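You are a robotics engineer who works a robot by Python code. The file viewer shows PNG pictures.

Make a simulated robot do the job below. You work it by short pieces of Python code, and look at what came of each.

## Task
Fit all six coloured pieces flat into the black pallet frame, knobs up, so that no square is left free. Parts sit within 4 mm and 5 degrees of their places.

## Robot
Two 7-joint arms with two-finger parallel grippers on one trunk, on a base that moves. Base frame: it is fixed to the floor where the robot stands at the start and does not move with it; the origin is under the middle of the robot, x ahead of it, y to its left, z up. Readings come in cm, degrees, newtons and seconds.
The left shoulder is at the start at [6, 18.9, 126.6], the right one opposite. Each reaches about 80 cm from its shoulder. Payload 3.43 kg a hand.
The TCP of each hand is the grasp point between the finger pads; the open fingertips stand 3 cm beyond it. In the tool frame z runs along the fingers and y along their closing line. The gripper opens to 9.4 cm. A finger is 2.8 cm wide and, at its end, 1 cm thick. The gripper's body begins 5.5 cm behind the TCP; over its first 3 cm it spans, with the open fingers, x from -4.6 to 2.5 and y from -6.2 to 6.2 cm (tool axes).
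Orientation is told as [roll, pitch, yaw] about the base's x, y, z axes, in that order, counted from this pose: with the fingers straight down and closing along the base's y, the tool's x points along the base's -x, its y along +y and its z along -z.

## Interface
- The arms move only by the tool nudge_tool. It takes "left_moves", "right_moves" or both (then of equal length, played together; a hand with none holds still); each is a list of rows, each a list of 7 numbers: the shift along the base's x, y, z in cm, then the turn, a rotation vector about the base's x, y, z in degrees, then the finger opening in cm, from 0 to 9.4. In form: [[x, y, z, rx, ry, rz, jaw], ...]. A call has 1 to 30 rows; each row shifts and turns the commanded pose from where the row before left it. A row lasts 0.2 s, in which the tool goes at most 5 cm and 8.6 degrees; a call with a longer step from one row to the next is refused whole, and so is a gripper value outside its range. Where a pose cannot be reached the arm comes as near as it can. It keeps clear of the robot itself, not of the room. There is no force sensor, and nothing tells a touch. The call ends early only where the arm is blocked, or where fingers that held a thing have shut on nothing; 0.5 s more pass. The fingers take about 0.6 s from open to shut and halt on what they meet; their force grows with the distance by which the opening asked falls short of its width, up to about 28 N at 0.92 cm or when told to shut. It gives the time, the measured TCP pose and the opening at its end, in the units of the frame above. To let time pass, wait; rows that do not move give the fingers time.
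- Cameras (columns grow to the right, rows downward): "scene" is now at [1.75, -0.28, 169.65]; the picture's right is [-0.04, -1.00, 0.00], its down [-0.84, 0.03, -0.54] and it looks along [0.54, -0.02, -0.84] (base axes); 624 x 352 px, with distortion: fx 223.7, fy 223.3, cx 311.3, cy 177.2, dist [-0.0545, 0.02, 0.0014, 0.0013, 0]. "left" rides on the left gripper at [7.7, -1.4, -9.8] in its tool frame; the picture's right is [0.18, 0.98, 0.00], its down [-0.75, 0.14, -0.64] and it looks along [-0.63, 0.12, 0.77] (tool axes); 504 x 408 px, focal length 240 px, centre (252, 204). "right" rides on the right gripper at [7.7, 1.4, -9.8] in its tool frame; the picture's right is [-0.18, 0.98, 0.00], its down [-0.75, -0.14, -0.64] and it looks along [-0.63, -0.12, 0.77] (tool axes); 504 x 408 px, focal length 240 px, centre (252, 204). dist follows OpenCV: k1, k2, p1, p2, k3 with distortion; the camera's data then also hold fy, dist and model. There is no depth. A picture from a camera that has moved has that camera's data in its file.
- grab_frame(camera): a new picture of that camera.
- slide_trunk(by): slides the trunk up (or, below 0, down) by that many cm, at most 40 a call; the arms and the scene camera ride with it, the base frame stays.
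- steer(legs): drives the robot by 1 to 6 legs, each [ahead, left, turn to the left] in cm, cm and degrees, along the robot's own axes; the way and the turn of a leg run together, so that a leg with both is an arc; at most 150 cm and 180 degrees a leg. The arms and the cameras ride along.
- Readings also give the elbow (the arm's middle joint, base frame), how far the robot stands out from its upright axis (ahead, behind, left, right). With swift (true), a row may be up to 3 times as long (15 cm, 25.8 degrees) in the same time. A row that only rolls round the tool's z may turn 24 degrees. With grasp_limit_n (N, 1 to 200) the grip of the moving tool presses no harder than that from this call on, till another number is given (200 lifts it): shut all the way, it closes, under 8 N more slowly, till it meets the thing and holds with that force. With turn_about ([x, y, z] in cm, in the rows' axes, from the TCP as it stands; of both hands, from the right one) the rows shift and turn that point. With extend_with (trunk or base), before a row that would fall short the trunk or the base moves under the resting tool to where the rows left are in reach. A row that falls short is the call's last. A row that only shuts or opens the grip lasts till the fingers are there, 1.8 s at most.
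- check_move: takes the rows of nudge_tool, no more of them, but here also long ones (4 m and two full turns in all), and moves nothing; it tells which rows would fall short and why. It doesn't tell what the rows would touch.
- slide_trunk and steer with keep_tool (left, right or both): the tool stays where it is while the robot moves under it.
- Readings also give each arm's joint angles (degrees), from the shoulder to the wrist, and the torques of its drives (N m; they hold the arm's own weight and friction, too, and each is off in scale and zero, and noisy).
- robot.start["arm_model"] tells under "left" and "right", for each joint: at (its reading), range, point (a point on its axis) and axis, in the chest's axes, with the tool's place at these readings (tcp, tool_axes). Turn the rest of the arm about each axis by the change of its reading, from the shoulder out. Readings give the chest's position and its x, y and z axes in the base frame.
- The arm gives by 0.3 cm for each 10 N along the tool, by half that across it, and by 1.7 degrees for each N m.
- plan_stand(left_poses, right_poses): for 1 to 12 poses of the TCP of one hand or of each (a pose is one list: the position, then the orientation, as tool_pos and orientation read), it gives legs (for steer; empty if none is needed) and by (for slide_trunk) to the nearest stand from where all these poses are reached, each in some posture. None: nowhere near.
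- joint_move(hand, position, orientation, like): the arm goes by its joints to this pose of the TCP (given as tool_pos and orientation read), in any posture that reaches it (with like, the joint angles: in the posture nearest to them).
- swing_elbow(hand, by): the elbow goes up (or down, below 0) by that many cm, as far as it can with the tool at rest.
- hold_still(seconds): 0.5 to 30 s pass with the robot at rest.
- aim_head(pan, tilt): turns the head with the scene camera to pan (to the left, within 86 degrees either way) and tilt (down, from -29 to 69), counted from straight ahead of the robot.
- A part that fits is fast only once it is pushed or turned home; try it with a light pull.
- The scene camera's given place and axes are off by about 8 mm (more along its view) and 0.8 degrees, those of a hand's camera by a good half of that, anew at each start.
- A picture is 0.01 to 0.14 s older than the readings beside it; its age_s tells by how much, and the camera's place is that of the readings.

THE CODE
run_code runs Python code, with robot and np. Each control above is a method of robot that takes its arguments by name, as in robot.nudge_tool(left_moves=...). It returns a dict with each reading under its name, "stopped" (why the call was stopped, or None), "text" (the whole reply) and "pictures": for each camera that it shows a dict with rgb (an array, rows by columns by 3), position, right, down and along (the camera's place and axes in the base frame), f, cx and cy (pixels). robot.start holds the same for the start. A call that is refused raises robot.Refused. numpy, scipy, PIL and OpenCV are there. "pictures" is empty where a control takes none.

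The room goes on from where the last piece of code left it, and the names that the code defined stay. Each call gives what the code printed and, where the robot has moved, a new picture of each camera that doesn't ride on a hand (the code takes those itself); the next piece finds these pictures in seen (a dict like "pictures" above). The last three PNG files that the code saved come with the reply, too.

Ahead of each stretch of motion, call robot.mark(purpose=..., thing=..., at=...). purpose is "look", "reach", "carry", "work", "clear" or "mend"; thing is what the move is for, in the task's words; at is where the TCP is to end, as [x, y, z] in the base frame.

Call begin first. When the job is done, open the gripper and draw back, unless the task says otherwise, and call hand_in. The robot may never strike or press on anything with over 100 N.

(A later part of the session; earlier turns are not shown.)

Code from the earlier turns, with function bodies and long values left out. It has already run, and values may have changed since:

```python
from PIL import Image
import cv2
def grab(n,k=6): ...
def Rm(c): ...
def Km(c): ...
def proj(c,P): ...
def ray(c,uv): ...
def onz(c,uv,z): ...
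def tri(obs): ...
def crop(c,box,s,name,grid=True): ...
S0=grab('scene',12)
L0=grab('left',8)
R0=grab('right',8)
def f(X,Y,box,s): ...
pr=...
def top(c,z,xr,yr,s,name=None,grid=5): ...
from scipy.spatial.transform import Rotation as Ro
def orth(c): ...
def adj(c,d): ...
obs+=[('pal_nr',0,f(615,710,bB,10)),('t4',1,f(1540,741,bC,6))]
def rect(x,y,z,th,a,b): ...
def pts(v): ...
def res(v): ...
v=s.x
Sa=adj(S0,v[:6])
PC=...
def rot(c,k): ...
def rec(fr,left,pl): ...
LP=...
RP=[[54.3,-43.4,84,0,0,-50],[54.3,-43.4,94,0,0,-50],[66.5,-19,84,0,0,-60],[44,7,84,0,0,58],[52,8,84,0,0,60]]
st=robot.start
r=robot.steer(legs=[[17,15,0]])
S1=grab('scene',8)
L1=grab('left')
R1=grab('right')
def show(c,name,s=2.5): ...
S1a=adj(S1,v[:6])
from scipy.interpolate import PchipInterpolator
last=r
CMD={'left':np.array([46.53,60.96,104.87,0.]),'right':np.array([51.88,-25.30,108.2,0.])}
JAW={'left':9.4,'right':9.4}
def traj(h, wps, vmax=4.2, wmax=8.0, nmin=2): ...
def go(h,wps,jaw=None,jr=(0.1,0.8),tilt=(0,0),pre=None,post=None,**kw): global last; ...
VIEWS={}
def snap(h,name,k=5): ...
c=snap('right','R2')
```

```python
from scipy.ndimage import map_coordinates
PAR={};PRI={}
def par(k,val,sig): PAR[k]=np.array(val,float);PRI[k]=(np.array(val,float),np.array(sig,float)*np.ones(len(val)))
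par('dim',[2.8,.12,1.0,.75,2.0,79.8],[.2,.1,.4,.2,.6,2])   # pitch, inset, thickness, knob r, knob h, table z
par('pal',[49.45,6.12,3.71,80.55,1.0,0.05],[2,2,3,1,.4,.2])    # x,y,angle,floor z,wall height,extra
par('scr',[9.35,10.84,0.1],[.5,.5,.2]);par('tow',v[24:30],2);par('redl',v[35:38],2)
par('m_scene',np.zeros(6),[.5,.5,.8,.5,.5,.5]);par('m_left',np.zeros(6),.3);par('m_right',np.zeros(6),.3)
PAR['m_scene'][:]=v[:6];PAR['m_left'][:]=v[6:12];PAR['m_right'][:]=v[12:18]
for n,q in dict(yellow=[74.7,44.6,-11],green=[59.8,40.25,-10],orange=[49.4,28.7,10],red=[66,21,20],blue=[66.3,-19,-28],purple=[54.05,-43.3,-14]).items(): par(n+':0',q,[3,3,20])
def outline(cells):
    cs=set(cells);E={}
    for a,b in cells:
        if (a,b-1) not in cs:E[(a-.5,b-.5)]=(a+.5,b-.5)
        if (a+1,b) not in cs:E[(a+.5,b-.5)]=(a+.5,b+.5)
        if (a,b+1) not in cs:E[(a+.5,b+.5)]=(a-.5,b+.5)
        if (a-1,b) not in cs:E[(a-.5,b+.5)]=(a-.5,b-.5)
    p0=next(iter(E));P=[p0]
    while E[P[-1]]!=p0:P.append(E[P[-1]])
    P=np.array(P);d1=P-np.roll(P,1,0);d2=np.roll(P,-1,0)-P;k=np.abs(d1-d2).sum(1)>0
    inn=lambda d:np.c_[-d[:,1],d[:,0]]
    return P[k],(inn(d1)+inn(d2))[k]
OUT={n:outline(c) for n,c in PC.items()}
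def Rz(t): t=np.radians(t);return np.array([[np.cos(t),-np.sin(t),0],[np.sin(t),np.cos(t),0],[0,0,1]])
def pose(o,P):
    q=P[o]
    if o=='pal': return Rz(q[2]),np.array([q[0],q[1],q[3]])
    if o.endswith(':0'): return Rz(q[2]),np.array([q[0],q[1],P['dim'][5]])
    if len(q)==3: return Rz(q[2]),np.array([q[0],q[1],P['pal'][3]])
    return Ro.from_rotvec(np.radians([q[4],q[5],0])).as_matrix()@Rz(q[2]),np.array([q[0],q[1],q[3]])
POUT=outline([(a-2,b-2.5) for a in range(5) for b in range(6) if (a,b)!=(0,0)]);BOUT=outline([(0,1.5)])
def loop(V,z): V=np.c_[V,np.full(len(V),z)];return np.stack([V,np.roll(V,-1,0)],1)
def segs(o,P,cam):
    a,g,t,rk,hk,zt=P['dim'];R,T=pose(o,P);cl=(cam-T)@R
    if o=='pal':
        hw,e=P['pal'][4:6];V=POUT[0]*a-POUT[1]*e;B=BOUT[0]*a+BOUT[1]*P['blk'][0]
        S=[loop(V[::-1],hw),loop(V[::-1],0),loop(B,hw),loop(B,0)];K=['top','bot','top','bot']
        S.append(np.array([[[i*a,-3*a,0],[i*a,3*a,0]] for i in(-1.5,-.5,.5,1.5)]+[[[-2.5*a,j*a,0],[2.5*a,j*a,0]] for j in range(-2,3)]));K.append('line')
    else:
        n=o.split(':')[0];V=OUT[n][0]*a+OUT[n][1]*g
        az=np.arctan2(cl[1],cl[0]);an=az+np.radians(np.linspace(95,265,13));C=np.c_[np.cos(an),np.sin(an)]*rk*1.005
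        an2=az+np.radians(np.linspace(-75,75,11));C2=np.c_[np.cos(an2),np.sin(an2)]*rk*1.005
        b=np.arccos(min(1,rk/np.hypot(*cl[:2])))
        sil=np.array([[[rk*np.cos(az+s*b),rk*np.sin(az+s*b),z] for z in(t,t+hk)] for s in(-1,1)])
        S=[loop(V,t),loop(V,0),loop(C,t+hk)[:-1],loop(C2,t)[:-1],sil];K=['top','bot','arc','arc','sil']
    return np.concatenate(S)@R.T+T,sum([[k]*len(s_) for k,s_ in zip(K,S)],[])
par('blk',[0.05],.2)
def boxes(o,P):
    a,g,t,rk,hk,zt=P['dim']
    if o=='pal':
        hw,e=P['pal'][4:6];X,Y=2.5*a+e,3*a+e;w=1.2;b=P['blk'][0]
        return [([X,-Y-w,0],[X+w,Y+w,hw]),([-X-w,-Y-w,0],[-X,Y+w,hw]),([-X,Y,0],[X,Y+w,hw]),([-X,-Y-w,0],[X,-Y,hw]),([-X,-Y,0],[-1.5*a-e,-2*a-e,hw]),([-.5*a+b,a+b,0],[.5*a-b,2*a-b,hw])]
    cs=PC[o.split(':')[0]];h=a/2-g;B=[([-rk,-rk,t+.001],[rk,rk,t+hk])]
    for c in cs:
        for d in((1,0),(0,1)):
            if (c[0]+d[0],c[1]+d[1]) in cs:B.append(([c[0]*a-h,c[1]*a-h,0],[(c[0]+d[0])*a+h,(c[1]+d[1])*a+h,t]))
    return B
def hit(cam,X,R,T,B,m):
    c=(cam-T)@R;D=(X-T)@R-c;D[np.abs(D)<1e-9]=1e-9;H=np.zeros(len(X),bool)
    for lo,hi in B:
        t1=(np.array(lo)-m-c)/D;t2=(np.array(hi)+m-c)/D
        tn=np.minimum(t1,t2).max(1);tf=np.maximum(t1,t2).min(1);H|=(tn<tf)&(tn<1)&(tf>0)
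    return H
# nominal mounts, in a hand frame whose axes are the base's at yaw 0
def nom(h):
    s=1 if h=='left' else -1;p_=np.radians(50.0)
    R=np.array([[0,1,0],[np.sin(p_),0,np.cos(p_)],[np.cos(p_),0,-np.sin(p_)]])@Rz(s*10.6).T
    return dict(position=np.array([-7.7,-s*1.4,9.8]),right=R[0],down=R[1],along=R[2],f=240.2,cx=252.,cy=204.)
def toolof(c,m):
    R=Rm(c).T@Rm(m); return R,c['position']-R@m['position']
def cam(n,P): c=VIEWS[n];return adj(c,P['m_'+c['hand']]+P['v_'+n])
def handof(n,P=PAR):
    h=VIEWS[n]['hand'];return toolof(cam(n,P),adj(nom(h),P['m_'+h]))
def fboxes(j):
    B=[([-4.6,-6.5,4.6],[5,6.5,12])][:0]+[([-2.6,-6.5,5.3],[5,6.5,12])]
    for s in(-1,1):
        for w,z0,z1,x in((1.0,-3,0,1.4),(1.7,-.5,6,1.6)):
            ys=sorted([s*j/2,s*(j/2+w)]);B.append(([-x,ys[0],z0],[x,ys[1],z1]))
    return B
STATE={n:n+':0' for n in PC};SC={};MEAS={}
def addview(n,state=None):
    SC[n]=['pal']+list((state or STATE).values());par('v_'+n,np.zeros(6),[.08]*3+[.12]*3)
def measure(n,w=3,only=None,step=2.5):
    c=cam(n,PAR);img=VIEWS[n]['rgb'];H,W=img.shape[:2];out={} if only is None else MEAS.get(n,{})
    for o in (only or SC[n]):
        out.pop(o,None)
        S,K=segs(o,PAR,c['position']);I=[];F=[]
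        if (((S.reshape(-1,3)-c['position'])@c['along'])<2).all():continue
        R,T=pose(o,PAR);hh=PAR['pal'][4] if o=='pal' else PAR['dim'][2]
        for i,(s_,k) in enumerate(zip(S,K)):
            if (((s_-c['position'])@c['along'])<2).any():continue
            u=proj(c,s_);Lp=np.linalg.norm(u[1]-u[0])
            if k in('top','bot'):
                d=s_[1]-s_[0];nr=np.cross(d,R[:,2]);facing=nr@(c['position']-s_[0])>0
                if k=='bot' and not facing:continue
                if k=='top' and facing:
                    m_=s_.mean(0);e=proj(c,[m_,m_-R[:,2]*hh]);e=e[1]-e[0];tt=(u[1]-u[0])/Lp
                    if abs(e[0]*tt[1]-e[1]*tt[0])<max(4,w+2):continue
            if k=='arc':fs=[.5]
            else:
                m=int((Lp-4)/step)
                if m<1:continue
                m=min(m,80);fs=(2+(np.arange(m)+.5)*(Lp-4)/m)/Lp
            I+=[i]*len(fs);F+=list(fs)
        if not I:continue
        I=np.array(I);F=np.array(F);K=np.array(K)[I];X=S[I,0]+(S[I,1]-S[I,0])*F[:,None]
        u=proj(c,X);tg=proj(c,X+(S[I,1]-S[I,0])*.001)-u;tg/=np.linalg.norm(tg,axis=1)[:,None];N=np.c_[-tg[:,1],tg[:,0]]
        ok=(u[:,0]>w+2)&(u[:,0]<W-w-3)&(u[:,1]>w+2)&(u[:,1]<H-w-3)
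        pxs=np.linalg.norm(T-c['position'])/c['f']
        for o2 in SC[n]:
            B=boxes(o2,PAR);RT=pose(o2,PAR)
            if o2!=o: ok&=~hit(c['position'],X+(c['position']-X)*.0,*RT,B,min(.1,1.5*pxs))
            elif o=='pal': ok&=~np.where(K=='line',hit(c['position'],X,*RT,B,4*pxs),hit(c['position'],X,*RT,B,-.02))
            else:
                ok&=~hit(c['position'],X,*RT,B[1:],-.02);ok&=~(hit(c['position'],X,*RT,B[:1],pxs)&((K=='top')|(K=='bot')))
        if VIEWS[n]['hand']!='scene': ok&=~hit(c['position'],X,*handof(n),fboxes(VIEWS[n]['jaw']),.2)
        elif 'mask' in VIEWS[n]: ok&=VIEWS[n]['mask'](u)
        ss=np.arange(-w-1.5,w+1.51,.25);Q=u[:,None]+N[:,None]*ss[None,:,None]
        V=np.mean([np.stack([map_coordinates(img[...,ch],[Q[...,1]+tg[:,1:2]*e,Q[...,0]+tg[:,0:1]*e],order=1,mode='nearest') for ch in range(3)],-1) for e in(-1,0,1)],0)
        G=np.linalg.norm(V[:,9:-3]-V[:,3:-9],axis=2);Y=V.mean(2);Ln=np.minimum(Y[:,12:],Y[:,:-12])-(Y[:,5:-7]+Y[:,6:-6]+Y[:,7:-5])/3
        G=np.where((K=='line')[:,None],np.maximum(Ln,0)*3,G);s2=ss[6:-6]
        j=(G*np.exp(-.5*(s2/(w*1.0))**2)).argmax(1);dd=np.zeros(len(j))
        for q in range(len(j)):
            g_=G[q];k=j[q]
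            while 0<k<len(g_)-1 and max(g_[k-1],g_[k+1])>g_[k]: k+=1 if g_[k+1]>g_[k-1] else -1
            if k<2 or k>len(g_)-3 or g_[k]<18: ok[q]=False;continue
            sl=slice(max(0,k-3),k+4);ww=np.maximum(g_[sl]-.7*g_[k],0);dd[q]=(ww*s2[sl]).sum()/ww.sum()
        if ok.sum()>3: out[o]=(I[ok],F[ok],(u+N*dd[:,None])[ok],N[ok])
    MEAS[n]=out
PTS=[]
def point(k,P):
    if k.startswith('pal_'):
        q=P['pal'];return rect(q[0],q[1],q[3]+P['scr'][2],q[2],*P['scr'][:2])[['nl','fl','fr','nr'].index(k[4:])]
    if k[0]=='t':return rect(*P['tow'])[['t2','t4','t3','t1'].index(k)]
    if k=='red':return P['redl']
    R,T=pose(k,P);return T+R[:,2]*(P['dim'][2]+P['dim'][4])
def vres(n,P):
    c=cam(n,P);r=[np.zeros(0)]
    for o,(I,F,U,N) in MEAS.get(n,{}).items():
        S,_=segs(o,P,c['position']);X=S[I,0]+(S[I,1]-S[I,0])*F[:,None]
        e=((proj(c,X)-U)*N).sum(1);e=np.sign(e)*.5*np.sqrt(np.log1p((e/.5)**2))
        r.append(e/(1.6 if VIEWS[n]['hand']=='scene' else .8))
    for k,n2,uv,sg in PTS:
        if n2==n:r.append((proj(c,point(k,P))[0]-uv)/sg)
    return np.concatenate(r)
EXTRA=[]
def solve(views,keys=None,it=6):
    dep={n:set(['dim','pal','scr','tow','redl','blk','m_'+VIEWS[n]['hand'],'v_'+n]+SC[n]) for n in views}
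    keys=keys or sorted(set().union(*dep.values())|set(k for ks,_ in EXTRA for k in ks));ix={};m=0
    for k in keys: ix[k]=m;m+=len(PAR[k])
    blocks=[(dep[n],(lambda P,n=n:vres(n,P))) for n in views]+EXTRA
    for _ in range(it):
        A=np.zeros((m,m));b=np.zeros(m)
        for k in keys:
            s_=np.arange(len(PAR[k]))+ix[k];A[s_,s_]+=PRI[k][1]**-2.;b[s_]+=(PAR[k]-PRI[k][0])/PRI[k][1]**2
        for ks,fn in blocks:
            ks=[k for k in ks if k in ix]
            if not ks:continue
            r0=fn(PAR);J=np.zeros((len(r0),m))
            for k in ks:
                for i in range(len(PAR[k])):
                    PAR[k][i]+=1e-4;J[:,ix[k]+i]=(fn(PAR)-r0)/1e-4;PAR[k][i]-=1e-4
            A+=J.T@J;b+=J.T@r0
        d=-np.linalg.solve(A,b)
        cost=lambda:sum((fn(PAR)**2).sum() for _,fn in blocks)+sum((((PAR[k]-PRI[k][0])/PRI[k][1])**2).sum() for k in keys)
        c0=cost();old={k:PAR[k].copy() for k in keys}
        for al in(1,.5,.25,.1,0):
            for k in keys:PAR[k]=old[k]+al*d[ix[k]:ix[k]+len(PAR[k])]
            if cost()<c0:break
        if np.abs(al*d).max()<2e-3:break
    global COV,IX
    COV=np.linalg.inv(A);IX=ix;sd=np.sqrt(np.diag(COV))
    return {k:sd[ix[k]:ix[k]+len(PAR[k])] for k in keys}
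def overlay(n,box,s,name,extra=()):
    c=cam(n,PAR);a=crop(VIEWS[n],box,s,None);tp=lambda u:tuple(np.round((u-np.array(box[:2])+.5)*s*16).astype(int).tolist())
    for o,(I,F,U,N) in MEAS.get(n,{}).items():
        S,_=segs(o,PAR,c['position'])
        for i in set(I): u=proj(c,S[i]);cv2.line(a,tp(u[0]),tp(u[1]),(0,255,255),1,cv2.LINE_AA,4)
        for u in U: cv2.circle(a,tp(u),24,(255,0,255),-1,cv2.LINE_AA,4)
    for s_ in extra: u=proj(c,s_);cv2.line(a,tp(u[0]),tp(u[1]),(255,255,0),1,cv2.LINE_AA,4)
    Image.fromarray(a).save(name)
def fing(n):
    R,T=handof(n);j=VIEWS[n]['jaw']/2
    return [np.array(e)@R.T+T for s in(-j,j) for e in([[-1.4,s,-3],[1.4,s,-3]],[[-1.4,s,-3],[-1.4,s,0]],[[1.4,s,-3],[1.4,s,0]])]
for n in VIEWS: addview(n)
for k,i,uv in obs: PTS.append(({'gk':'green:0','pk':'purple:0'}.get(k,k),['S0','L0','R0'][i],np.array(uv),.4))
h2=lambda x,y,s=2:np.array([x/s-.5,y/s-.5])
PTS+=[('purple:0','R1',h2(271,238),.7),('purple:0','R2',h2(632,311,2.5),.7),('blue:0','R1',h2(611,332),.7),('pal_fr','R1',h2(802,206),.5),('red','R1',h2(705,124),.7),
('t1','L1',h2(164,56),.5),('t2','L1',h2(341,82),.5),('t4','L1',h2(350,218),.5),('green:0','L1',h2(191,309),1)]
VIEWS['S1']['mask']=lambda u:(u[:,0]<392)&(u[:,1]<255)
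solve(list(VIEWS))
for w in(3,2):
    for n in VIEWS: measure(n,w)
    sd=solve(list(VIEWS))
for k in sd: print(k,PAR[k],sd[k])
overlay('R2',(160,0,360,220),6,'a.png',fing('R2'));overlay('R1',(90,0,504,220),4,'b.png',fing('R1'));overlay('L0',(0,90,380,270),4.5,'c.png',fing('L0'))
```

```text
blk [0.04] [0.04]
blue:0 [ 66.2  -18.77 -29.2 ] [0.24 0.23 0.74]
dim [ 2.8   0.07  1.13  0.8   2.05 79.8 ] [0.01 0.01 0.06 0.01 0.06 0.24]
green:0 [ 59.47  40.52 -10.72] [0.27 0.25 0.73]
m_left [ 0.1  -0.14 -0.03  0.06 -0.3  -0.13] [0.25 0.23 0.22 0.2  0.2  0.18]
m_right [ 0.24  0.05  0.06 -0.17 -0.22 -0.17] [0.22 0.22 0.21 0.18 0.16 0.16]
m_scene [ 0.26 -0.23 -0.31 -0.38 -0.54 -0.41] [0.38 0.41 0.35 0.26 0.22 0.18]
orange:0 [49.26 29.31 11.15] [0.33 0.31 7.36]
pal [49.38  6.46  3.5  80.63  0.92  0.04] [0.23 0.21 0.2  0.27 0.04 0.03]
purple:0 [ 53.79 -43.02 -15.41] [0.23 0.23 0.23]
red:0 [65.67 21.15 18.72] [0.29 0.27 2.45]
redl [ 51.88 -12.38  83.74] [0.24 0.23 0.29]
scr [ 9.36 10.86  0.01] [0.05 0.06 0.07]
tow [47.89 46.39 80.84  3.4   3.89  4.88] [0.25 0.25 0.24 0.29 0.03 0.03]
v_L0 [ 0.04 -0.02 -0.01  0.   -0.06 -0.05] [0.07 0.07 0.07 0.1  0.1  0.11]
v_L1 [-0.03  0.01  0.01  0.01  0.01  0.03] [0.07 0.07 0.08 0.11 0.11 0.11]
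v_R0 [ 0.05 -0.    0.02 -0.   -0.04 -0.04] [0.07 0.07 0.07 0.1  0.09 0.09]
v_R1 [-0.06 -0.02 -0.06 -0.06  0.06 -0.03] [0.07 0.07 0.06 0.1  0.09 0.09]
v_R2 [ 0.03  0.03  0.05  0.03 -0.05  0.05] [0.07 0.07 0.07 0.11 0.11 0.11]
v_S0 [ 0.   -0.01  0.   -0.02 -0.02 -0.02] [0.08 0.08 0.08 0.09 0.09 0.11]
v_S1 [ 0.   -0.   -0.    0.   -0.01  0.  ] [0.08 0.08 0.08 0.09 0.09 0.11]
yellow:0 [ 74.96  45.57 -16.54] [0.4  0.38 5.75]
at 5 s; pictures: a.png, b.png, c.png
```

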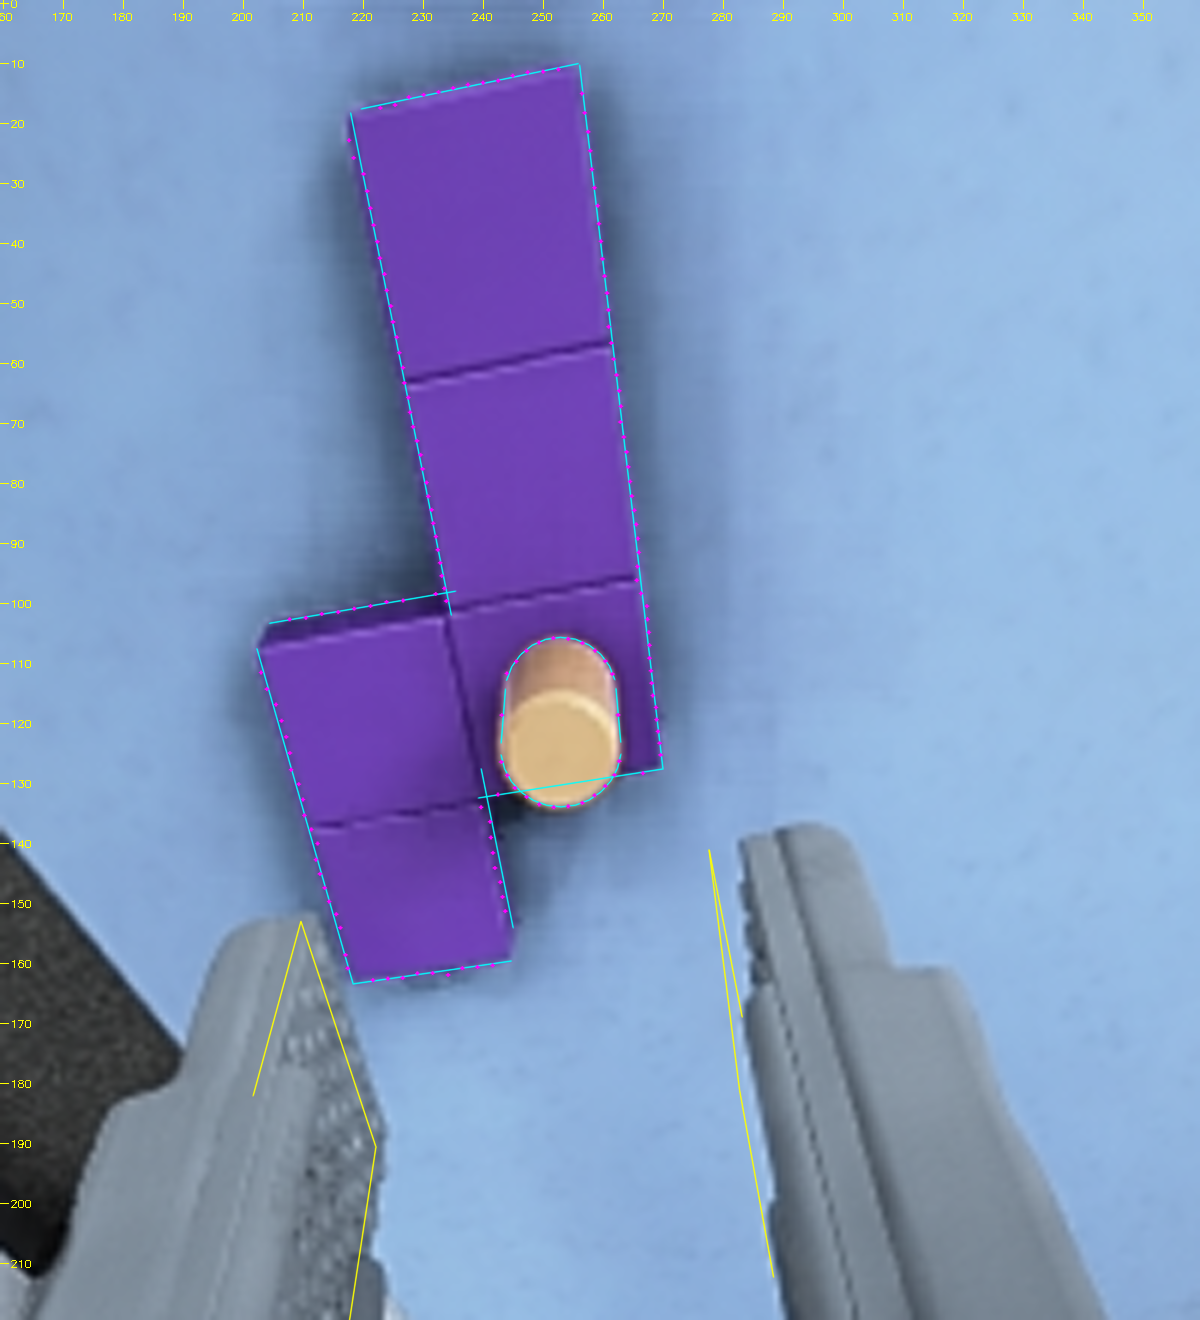

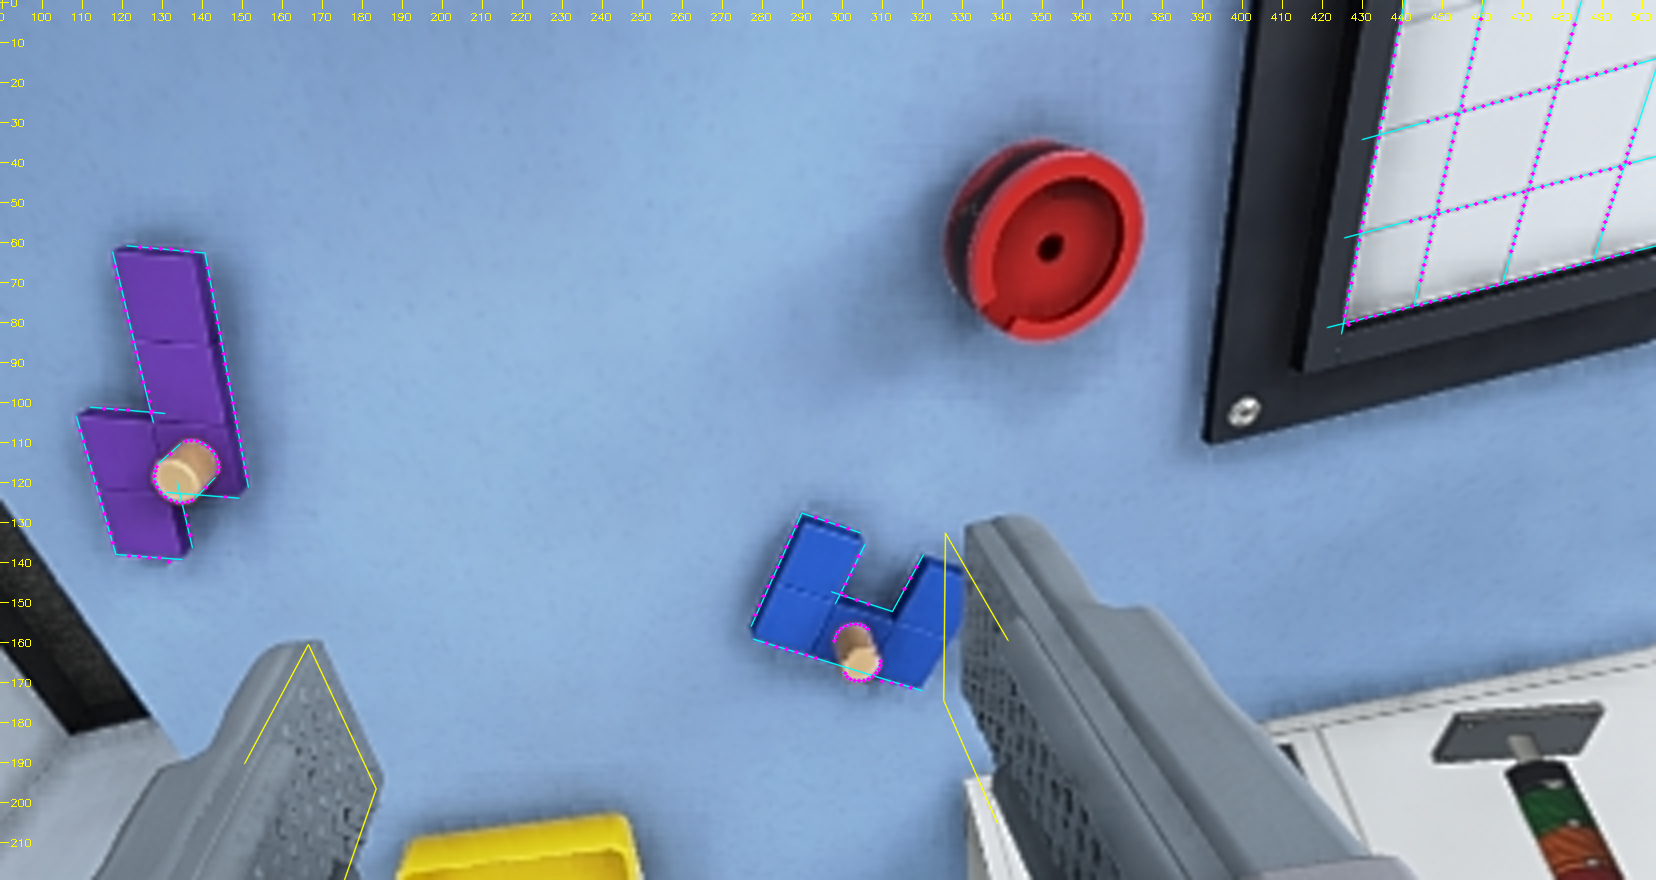

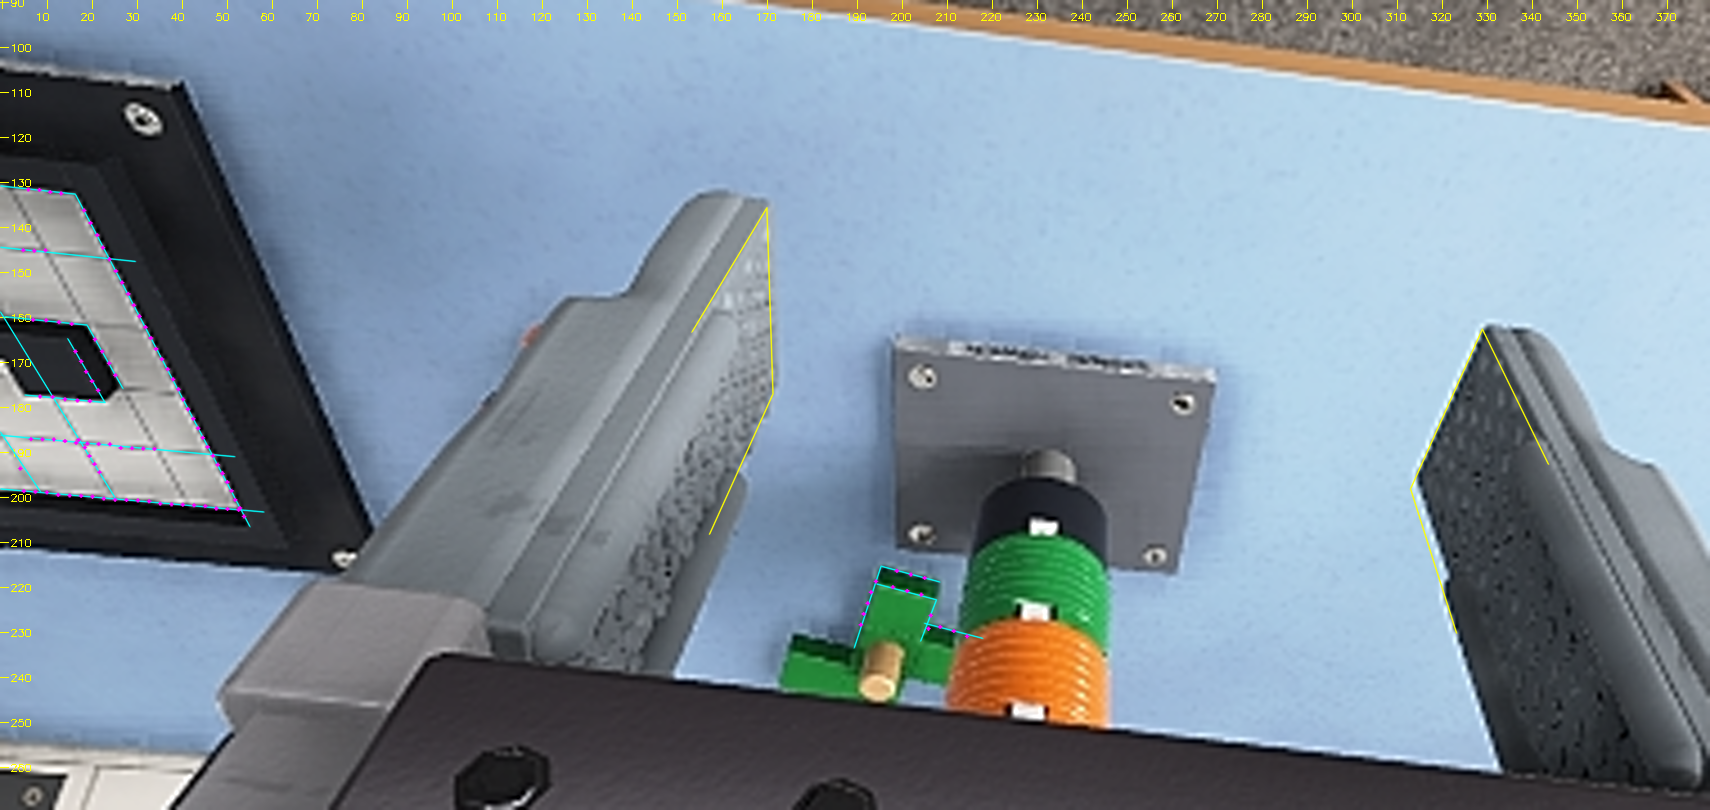

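```python
par('fg',[1.4,-3,0,0],[.06,.08,.1,.04])
FO=[('right',4.02,-1,1,f(738,840,(160,0),6)),('right',4.02,-1,-1,f(314,912,(160,0),6)),('right',4.02,1,-1,f(385,1132,(160,0),6)),
('right',9.43,-1,-1,f(321,641,(90,0),4)),('right',9.43,1,-1,f(383,778,(90,0),4)),('right',9.43,-1,1,f(965,526,(90,0),4)),('right',9.43,1,1,f(961,692,(90,0),4)),
('left',9.41,-1,-1,f(769,200,(0,90),4.5)),('left',9.41,1,-1,f(777,390,(0,90),4.5)),('left',9.41,-1,1,f(1486,325,(0,90),4.5)),('left',9.41,1,1,f(1415,480,(0,90),4.5))]
def fres(P):
    w,z,d,x0=P['fg'];M={h:adj(nom(h),P['m_'+h]) for h in('left','right')}
    return np.concatenate([(proj(M[h],[x0+sx*w,sy*(j/2+d),z])[0]-uv)/.8 for h,j,sx,sy,uv in FO])
EXTRA[:]=[({'fg','m_left','m_right'},fres)]
sd=solve(list(VIEWS))
for k in sd: print(k,PAR[k],sd[k])
print(fres(PAR))
def rep(n):
    R,T=handof(n);R0_,T0=toolof(VIEWS[n],nom(VIEWS[n]['hand']))
    print(n,'fit',T,Ro.from_matrix(R).as_euler('xyz',degrees=True),'cam',T0,Ro.from_matrix(R0_).as_euler('xyz',degrees=True),'read',VIEWS[n]['tp'],VIEWS[n]['to'],'cmd',VIEWS[n].get('cmd'))
for n in('L0','L1','R0','R1','R2'):rep(n)
```

```text
blk [0.04] [0.04]
blue:0 [ 66.19 -18.96 -29.19] [0.14 0.09 0.72]
dim [ 2.8   0.07  1.13  0.8   2.05 79.9 ] [0.01 0.01 0.06 0.01 0.06 0.16]
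fg [ 1.38 -3.02  0.07  0.  ] [0.02 0.08 0.04 0.04]
green:0 [ 59.48  40.43 -10.77] [0.16 0.11 0.72]
m_left [ 0.04 -0.04 -0.17  0.04 -0.3  -0.18] [0.06 0.08 0.13 0.19 0.17 0.13]
m_right [ 0.04  0.16  0.   -0.18 -0.21 -0.15] [0.04 0.08 0.14 0.17 0.14 0.12]
m_scene [ 0.37 -0.27 -0.55 -0.39 -0.56 -0.42] [0.36 0.41 0.24 0.25 0.21 0.15]
orange:0 [49.24 29.2  11.2 ] [0.27 0.24 7.36]
pal [49.38  6.3   3.49 80.69  0.92  0.04] [0.13 0.08 0.17 0.19 0.04 0.03]
purple:0 [ 53.79 -43.23 -15.39] [0.12 0.08 0.2 ]
red:0 [65.67 21.03 18.79] [0.2  0.17 2.43]
redl [ 51.88 -12.56  83.81] [0.14 0.12 0.23]
scr [ 9.38 10.88  0.02] [0.04 0.05 0.07]
tow [47.88 46.32 80.95  3.36  3.9   4.88] [0.14 0.1  0.18 0.27 0.03 0.03]
v_L0 [ 0.03 -0.03 -0.01 -0.01 -0.05 -0.06] [0.07 0.07 0.07 0.1  0.1  0.1 ]
v_L1 [-0.03  0.01  0.01  0.01  0.01  0.04] [0.07 0.07 0.07 0.11 0.1  0.11]
v_R0 [ 0.04 -0.01  0.01 -0.02 -0.05 -0.05] [0.07 0.07 0.07 0.1  0.09 0.09]
v_R1 [-0.05 -0.03 -0.07 -0.08  0.05 -0.05] [0.07 0.06 0.06 0.1  0.09 0.09]
v_R2 [ 0.04  0.04  0.06  0.05 -0.06  0.05] [0.06 0.07 0.07 0.11 0.11 0.11]
v_S0 [ 0.01 -0.01 -0.   -0.02 -0.02 -0.03] [0.08 0.08 0.08 0.09 0.09 0.11]
v_S1 [ 0.   -0.   -0.   -0.   -0.01  0.  ] [0.08 0.08 0.08 0.09 0.09 0.11]
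yellow:0 [ 74.99  45.48 -16.5 ] [0.32 0.29 5.76]
[-0.25 -0.18  0.51  0.14  0.66  0.59 -0.75 -0.74  0.28  0.84 -0.3  -0.1  -0.27 -0.34  0.07  0.96 -0.56 -1.2   0.18 -0.06  0.33  0.32]
L0 fit [ 29.37  46.09 105.  ] [0.07 0.1  0.08] cam [ 29.41  46.05 105.01] [-0.    0.07  0.08] read [ 29.59  45.93 104.93] [0.  0.2 0. ] cmd None
L1 fit [ 46.55  61.   104.75] [-0.13  0.25 -0.05] cam [ 46.53  61.03 104.75] [-0.11  0.27 -0.07] read [ 46.48  60.95 104.85] [-0.1  0.3  0. ] cmd None
R0 fit [ 34.79 -40.35 108.13] [0.04 0.08 0.  ] cam [ 34.79 -40.4  108.15] [-0.03  0.07  0.01] read [ 34.79 -40.24 108.24] [0.1 0.1 0. ] cmd None
R1 fit [ 51.83 -25.29 108.18] [-0.14  0.29 -0.05] cam [ 51.91 -25.24 108.15] [-0.14  0.21  0.02] read [ 51.92 -25.41 108.22] [0.  0.2 0. ] cmd None
R2 fit [ 54.07 -43.47  91.94] [ -0.3    0.31 -14.06] cam [ 53.98 -43.48  91.95] [ -0.31   0.36 -14.13] read [ 54.07 -43.39  91.95] [ -0.3   0.2 -14. ] cmd [ 54.3 -43.4  92.  -14. ]
at 5 s; pictures: none, as the robot has not moved
```

```python
def eul(R): return Ro.from_matrix(R).as_euler('xyz',degrees=True)
def tiltfix(R):
    z=R[:,2];return np.degrees(np.cross(z,[0,0,1]))[:2]
def knobrel(n,o):
    R,T=handof(n);Rp,Tp=pose(o,PAR);k=Tp+Rp[:,2]*PAR['dim'][2]
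    print(o,'knob foot in hand',(k-T)@R,'rel',eul(R.T@Rp),'pose',PAR[o]);return k-T
R,T=handof('R2');d=knobrel('R2','purple:0')+[0,0,3.5]
tgt=CMD['right']+np.r_[d,-1.3]
robot.mark(purpose='reach',thing='purple piece',at=tgt[:3].tolist())
go('right',[tgt],jaw=3.2,tilt=tiltfix(R),vmax=3)
c=snap('right','R3');addview('R3')
def fit(n,keys,ws=(8,4,2),only=None):
    for w in ws: measure(n,w,only);solve([n],keys)
fit('R3',['v_R3'],only=['purple:0']);sd=solve(list(VIEWS))
rep('R3');knobrel('R3','purple:0');print(PAR['dim'],sd['dim'])
overlay('R3',(130,0,380,260),5,'a.png',fing('R3'))
```

```text
purple:0 knob foot in hand [ -0.28   0.22 -10.91] rel [ 0.31 -0.3  -1.33] pose [ 53.79 -43.23 -15.39]
5 rows; stopped None cmd [ 54.01 -43.16  84.59 -15.3 ] read [53.93, -43.31, 84.69] [0.4, -0.3, -15.0] jaw 3.14 j [52.2, 80.3, 10.6, 54.2, 1.0, 34.9, -37.9] chest [17.1, 14.92, 126.46]
R3 fit [ 53.69 -43.35  84.68] [  0.46  -0.27 -15.16] cam [ 53.74 -43.23  84.67] [  0.52  -0.27 -15.13] read [ 53.93 -43.31  84.69] [  0.4  -0.3 -15. ] cmd [ 54.01 -43.16  84.59 -15.3 ]
purple:0 knob foot in hand [ 0.05  0.2  -3.64] rel [-0.46  0.27 -0.18] pose [ 53.82 -43.14 -15.33]
[ 2.8   0.08  1.15  0.8   2.04 79.89] [0.01 0.01 0.05 0.01 0.05 0.16]
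at 6 s; pictures: scene, a.png
```

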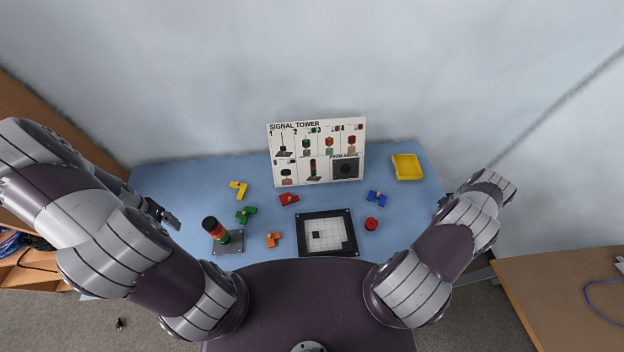

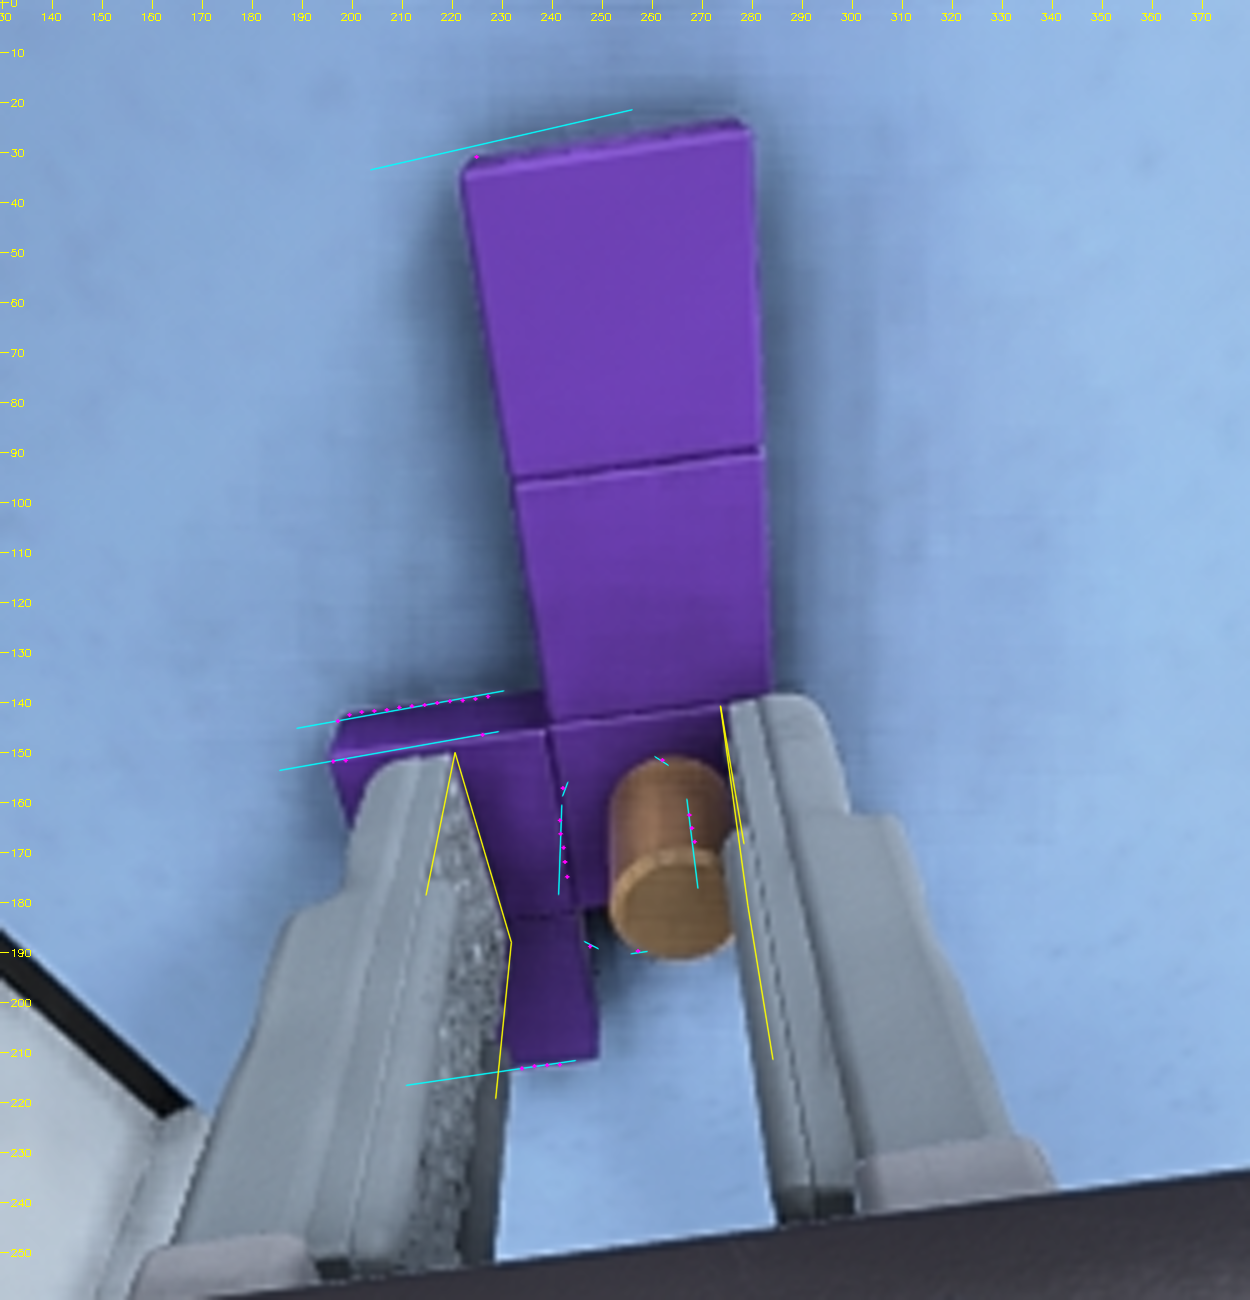

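```python
def newpose(n,name,q,sig):
    o=name.split(':')[0];par(name,q,sig);SC[n]=[name if x.split(':')[0]==o else x for x in SC[n]]
    MEAS[n]={k:x for k,x in MEAS.get(n,{}).items() if k.split(':')[0]!=o}
newpose('R3','purple:a',[54,-42.5,-19,79.9,0,0],[2,2,10,.5,2,2]);PAR['v_R3'][:]=0
fit('R3',['purple:a'],ws=(8,6,4,2),only=['purple:a']);knobrel('R3','purple:a')
overlay('R3',(130,0,380,260),5,'a.png',fing('R3'))
A=[top(dict(cam(n,PAR)),79.9,(42,75),(-60,-30),20) for n in('R1','R2','R3')]
Image.fromarray(np.hstack(A)).save('b.png');show(VIEWS['R3'],'c.png')
```

```text
purple:a knob foot in hand [ 0.3   0.78 -3.68] rel [ 0.83  0.58 -3.87] pose [ 54.26 -42.49 -18.99  79.85   1.4   -0.12]
at 6 s; pictures: a.png, b.png, c.png
```

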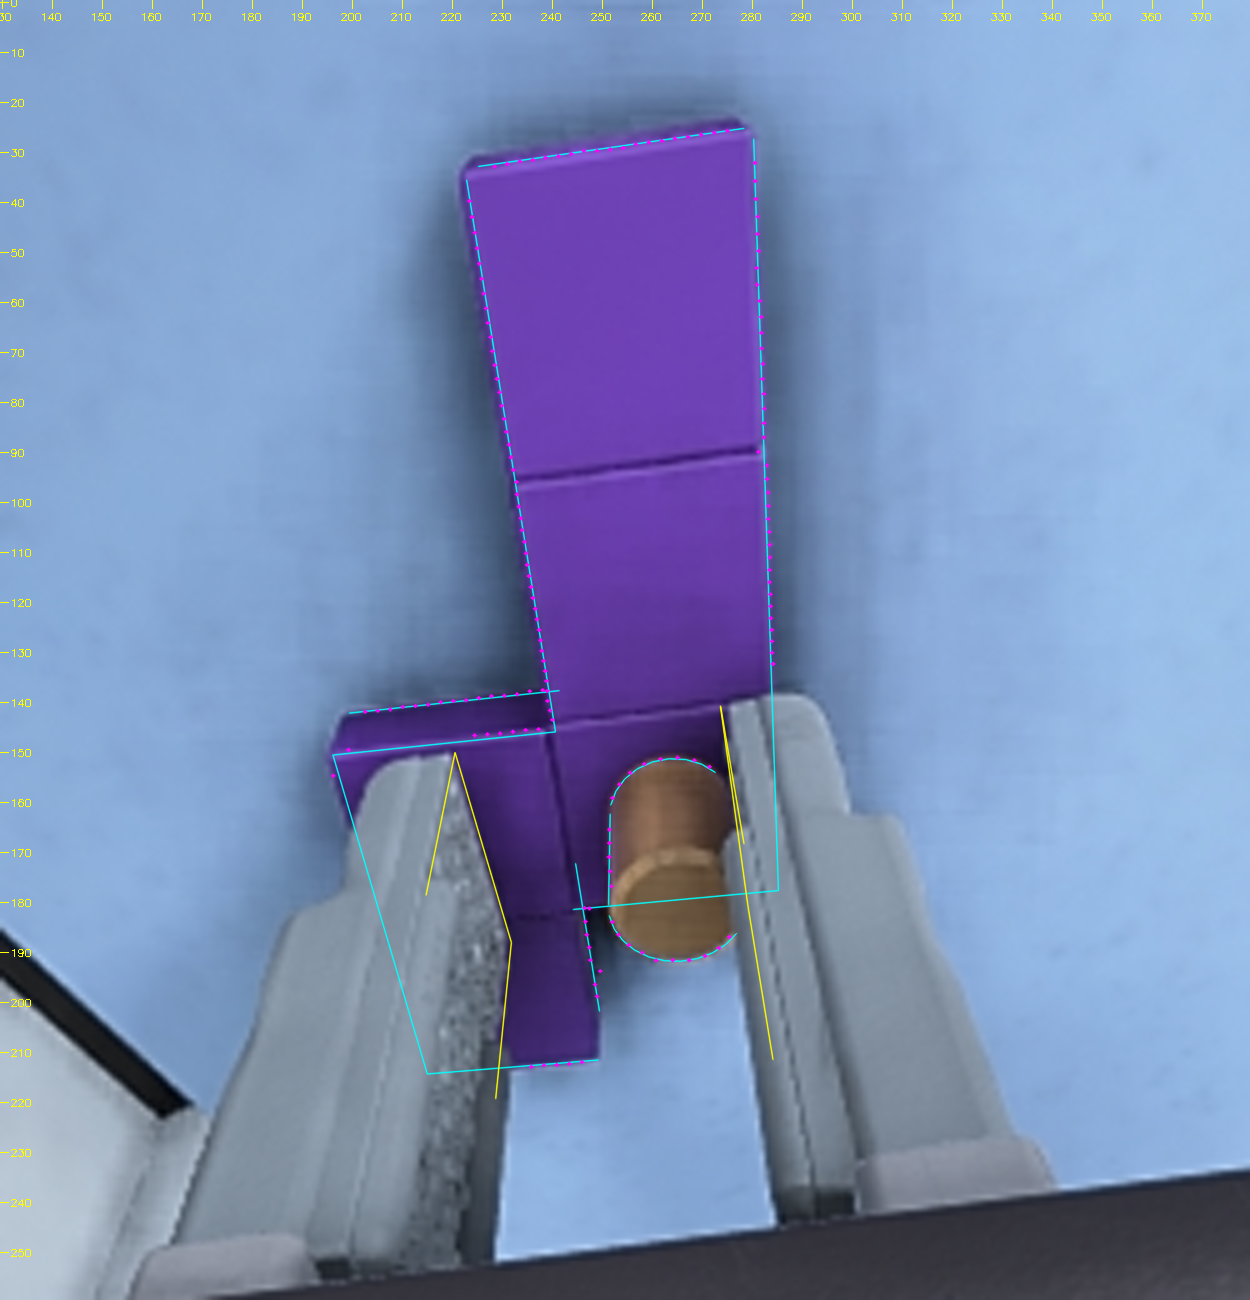

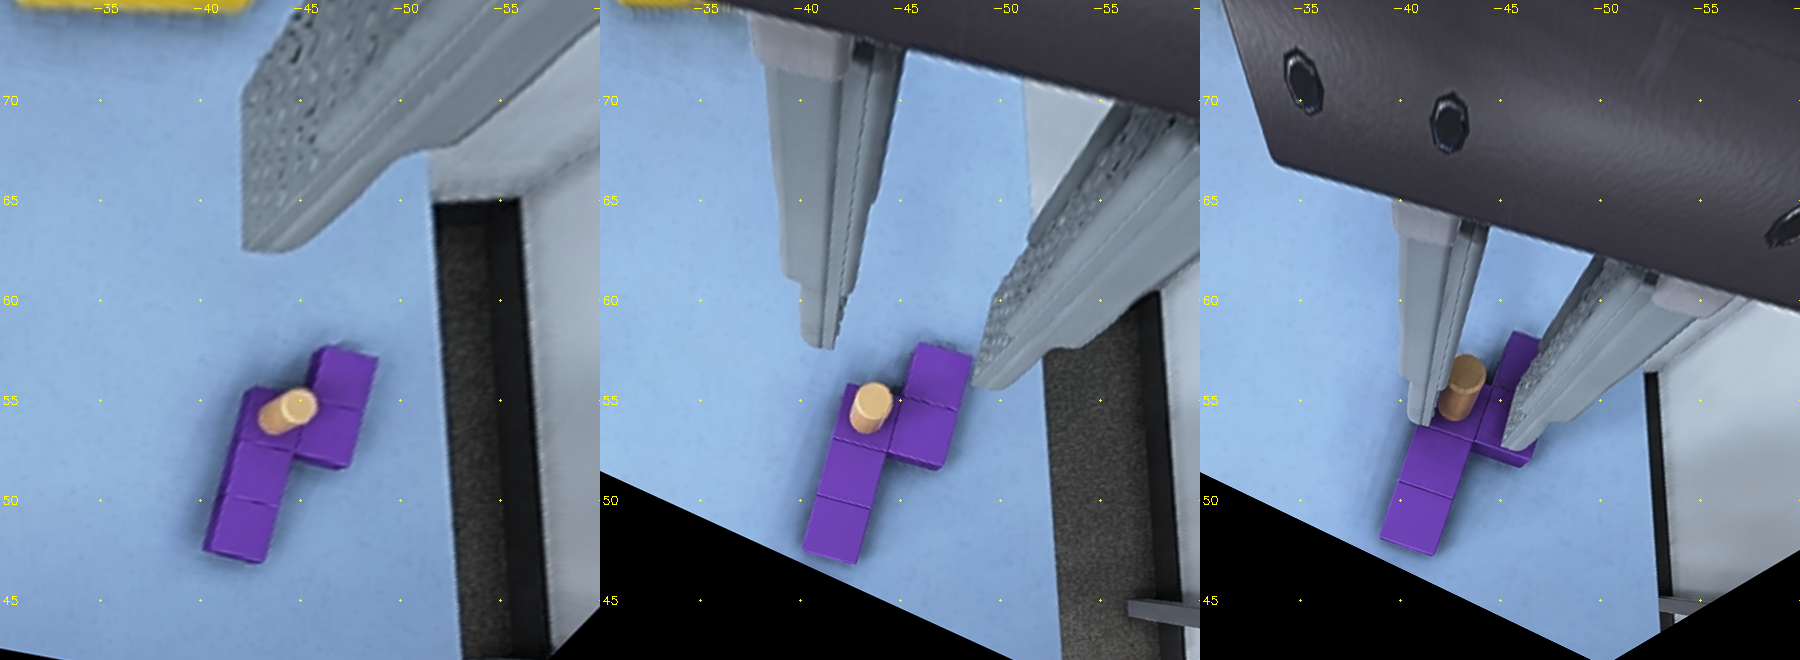

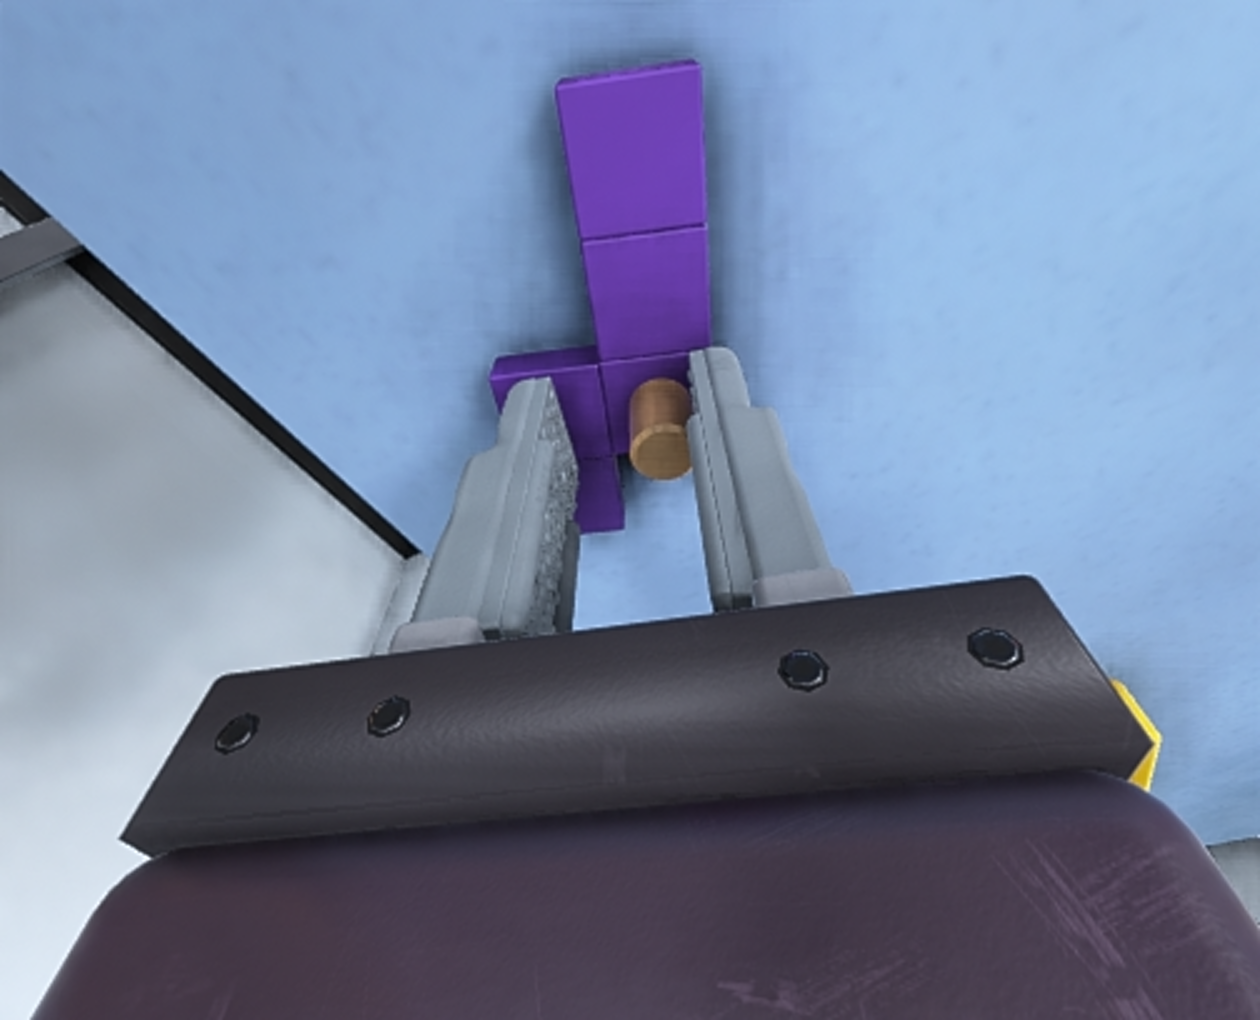

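```python
print(last['text'])
c=dict(VIEWS['R3']);c['rgb']=255*(c['rgb']/255)**.7
crop(c,(205,10,300,60),16,'a.png');crop(c,(185,125,300,220),12,'b.png')
c2=grab('right');print(np.abs(c2['rgb']-VIEWS['R3']['rgb']).mean(),c2['position'],VIEWS['R3']['position'])
```

```text
clock: 6.4
left_tool_pos: [46.46, 60.79, 104.99]
left_orientation: [0.0, 0.2, 0.0]
left_grip_width: 9.41
left_joint angles: [49.1, 25.7, 23.8, 105.6, -0.1, 25.0, -49.1]
left_joint torques: [-0.36, -10.48, -7.65, -3.01, 0.06, -0.09, -0.06]
left_elbow: [36.4, 49.72, 148.39]
right_tool_pos: [53.93, -43.31, 84.69]
right_orientation: [0.4, -0.3, -15.0]
right_grip_width: 3.14
right_joint angles: [52.2, 80.3, 10.6, 54.2, 1.0, 34.9, -37.9]
right_joint torques: [0.18, -16.6, -10.36, -4.21, -0.15, -0.13, -0.02]
right_elbow: [42.34, -29.05, 125.56]
right joints allow a turn about the tool's z of: [210.0, -130.0]
trunk travel left (down, up): [-83.8, 15.2]
robot x, y, heading: [16.96, 14.8, -0.0]
stands out: [42.0, 24.2, 52.1, 63.7]
chest position: [17.1, 14.92, 126.46]
chest axes: [[1.0, 0.0, -0.0013], [0.0, 1.0, 0.0004], [0.0013, -0.0004, 1.0]]
head pan, tilt: [-2.3, 57.0]
3.6150053 [ 46.6  -39.94  94.45] [ 46.6  -39.94  94.45]
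at 6 s; pictures: a.png, b.png
```

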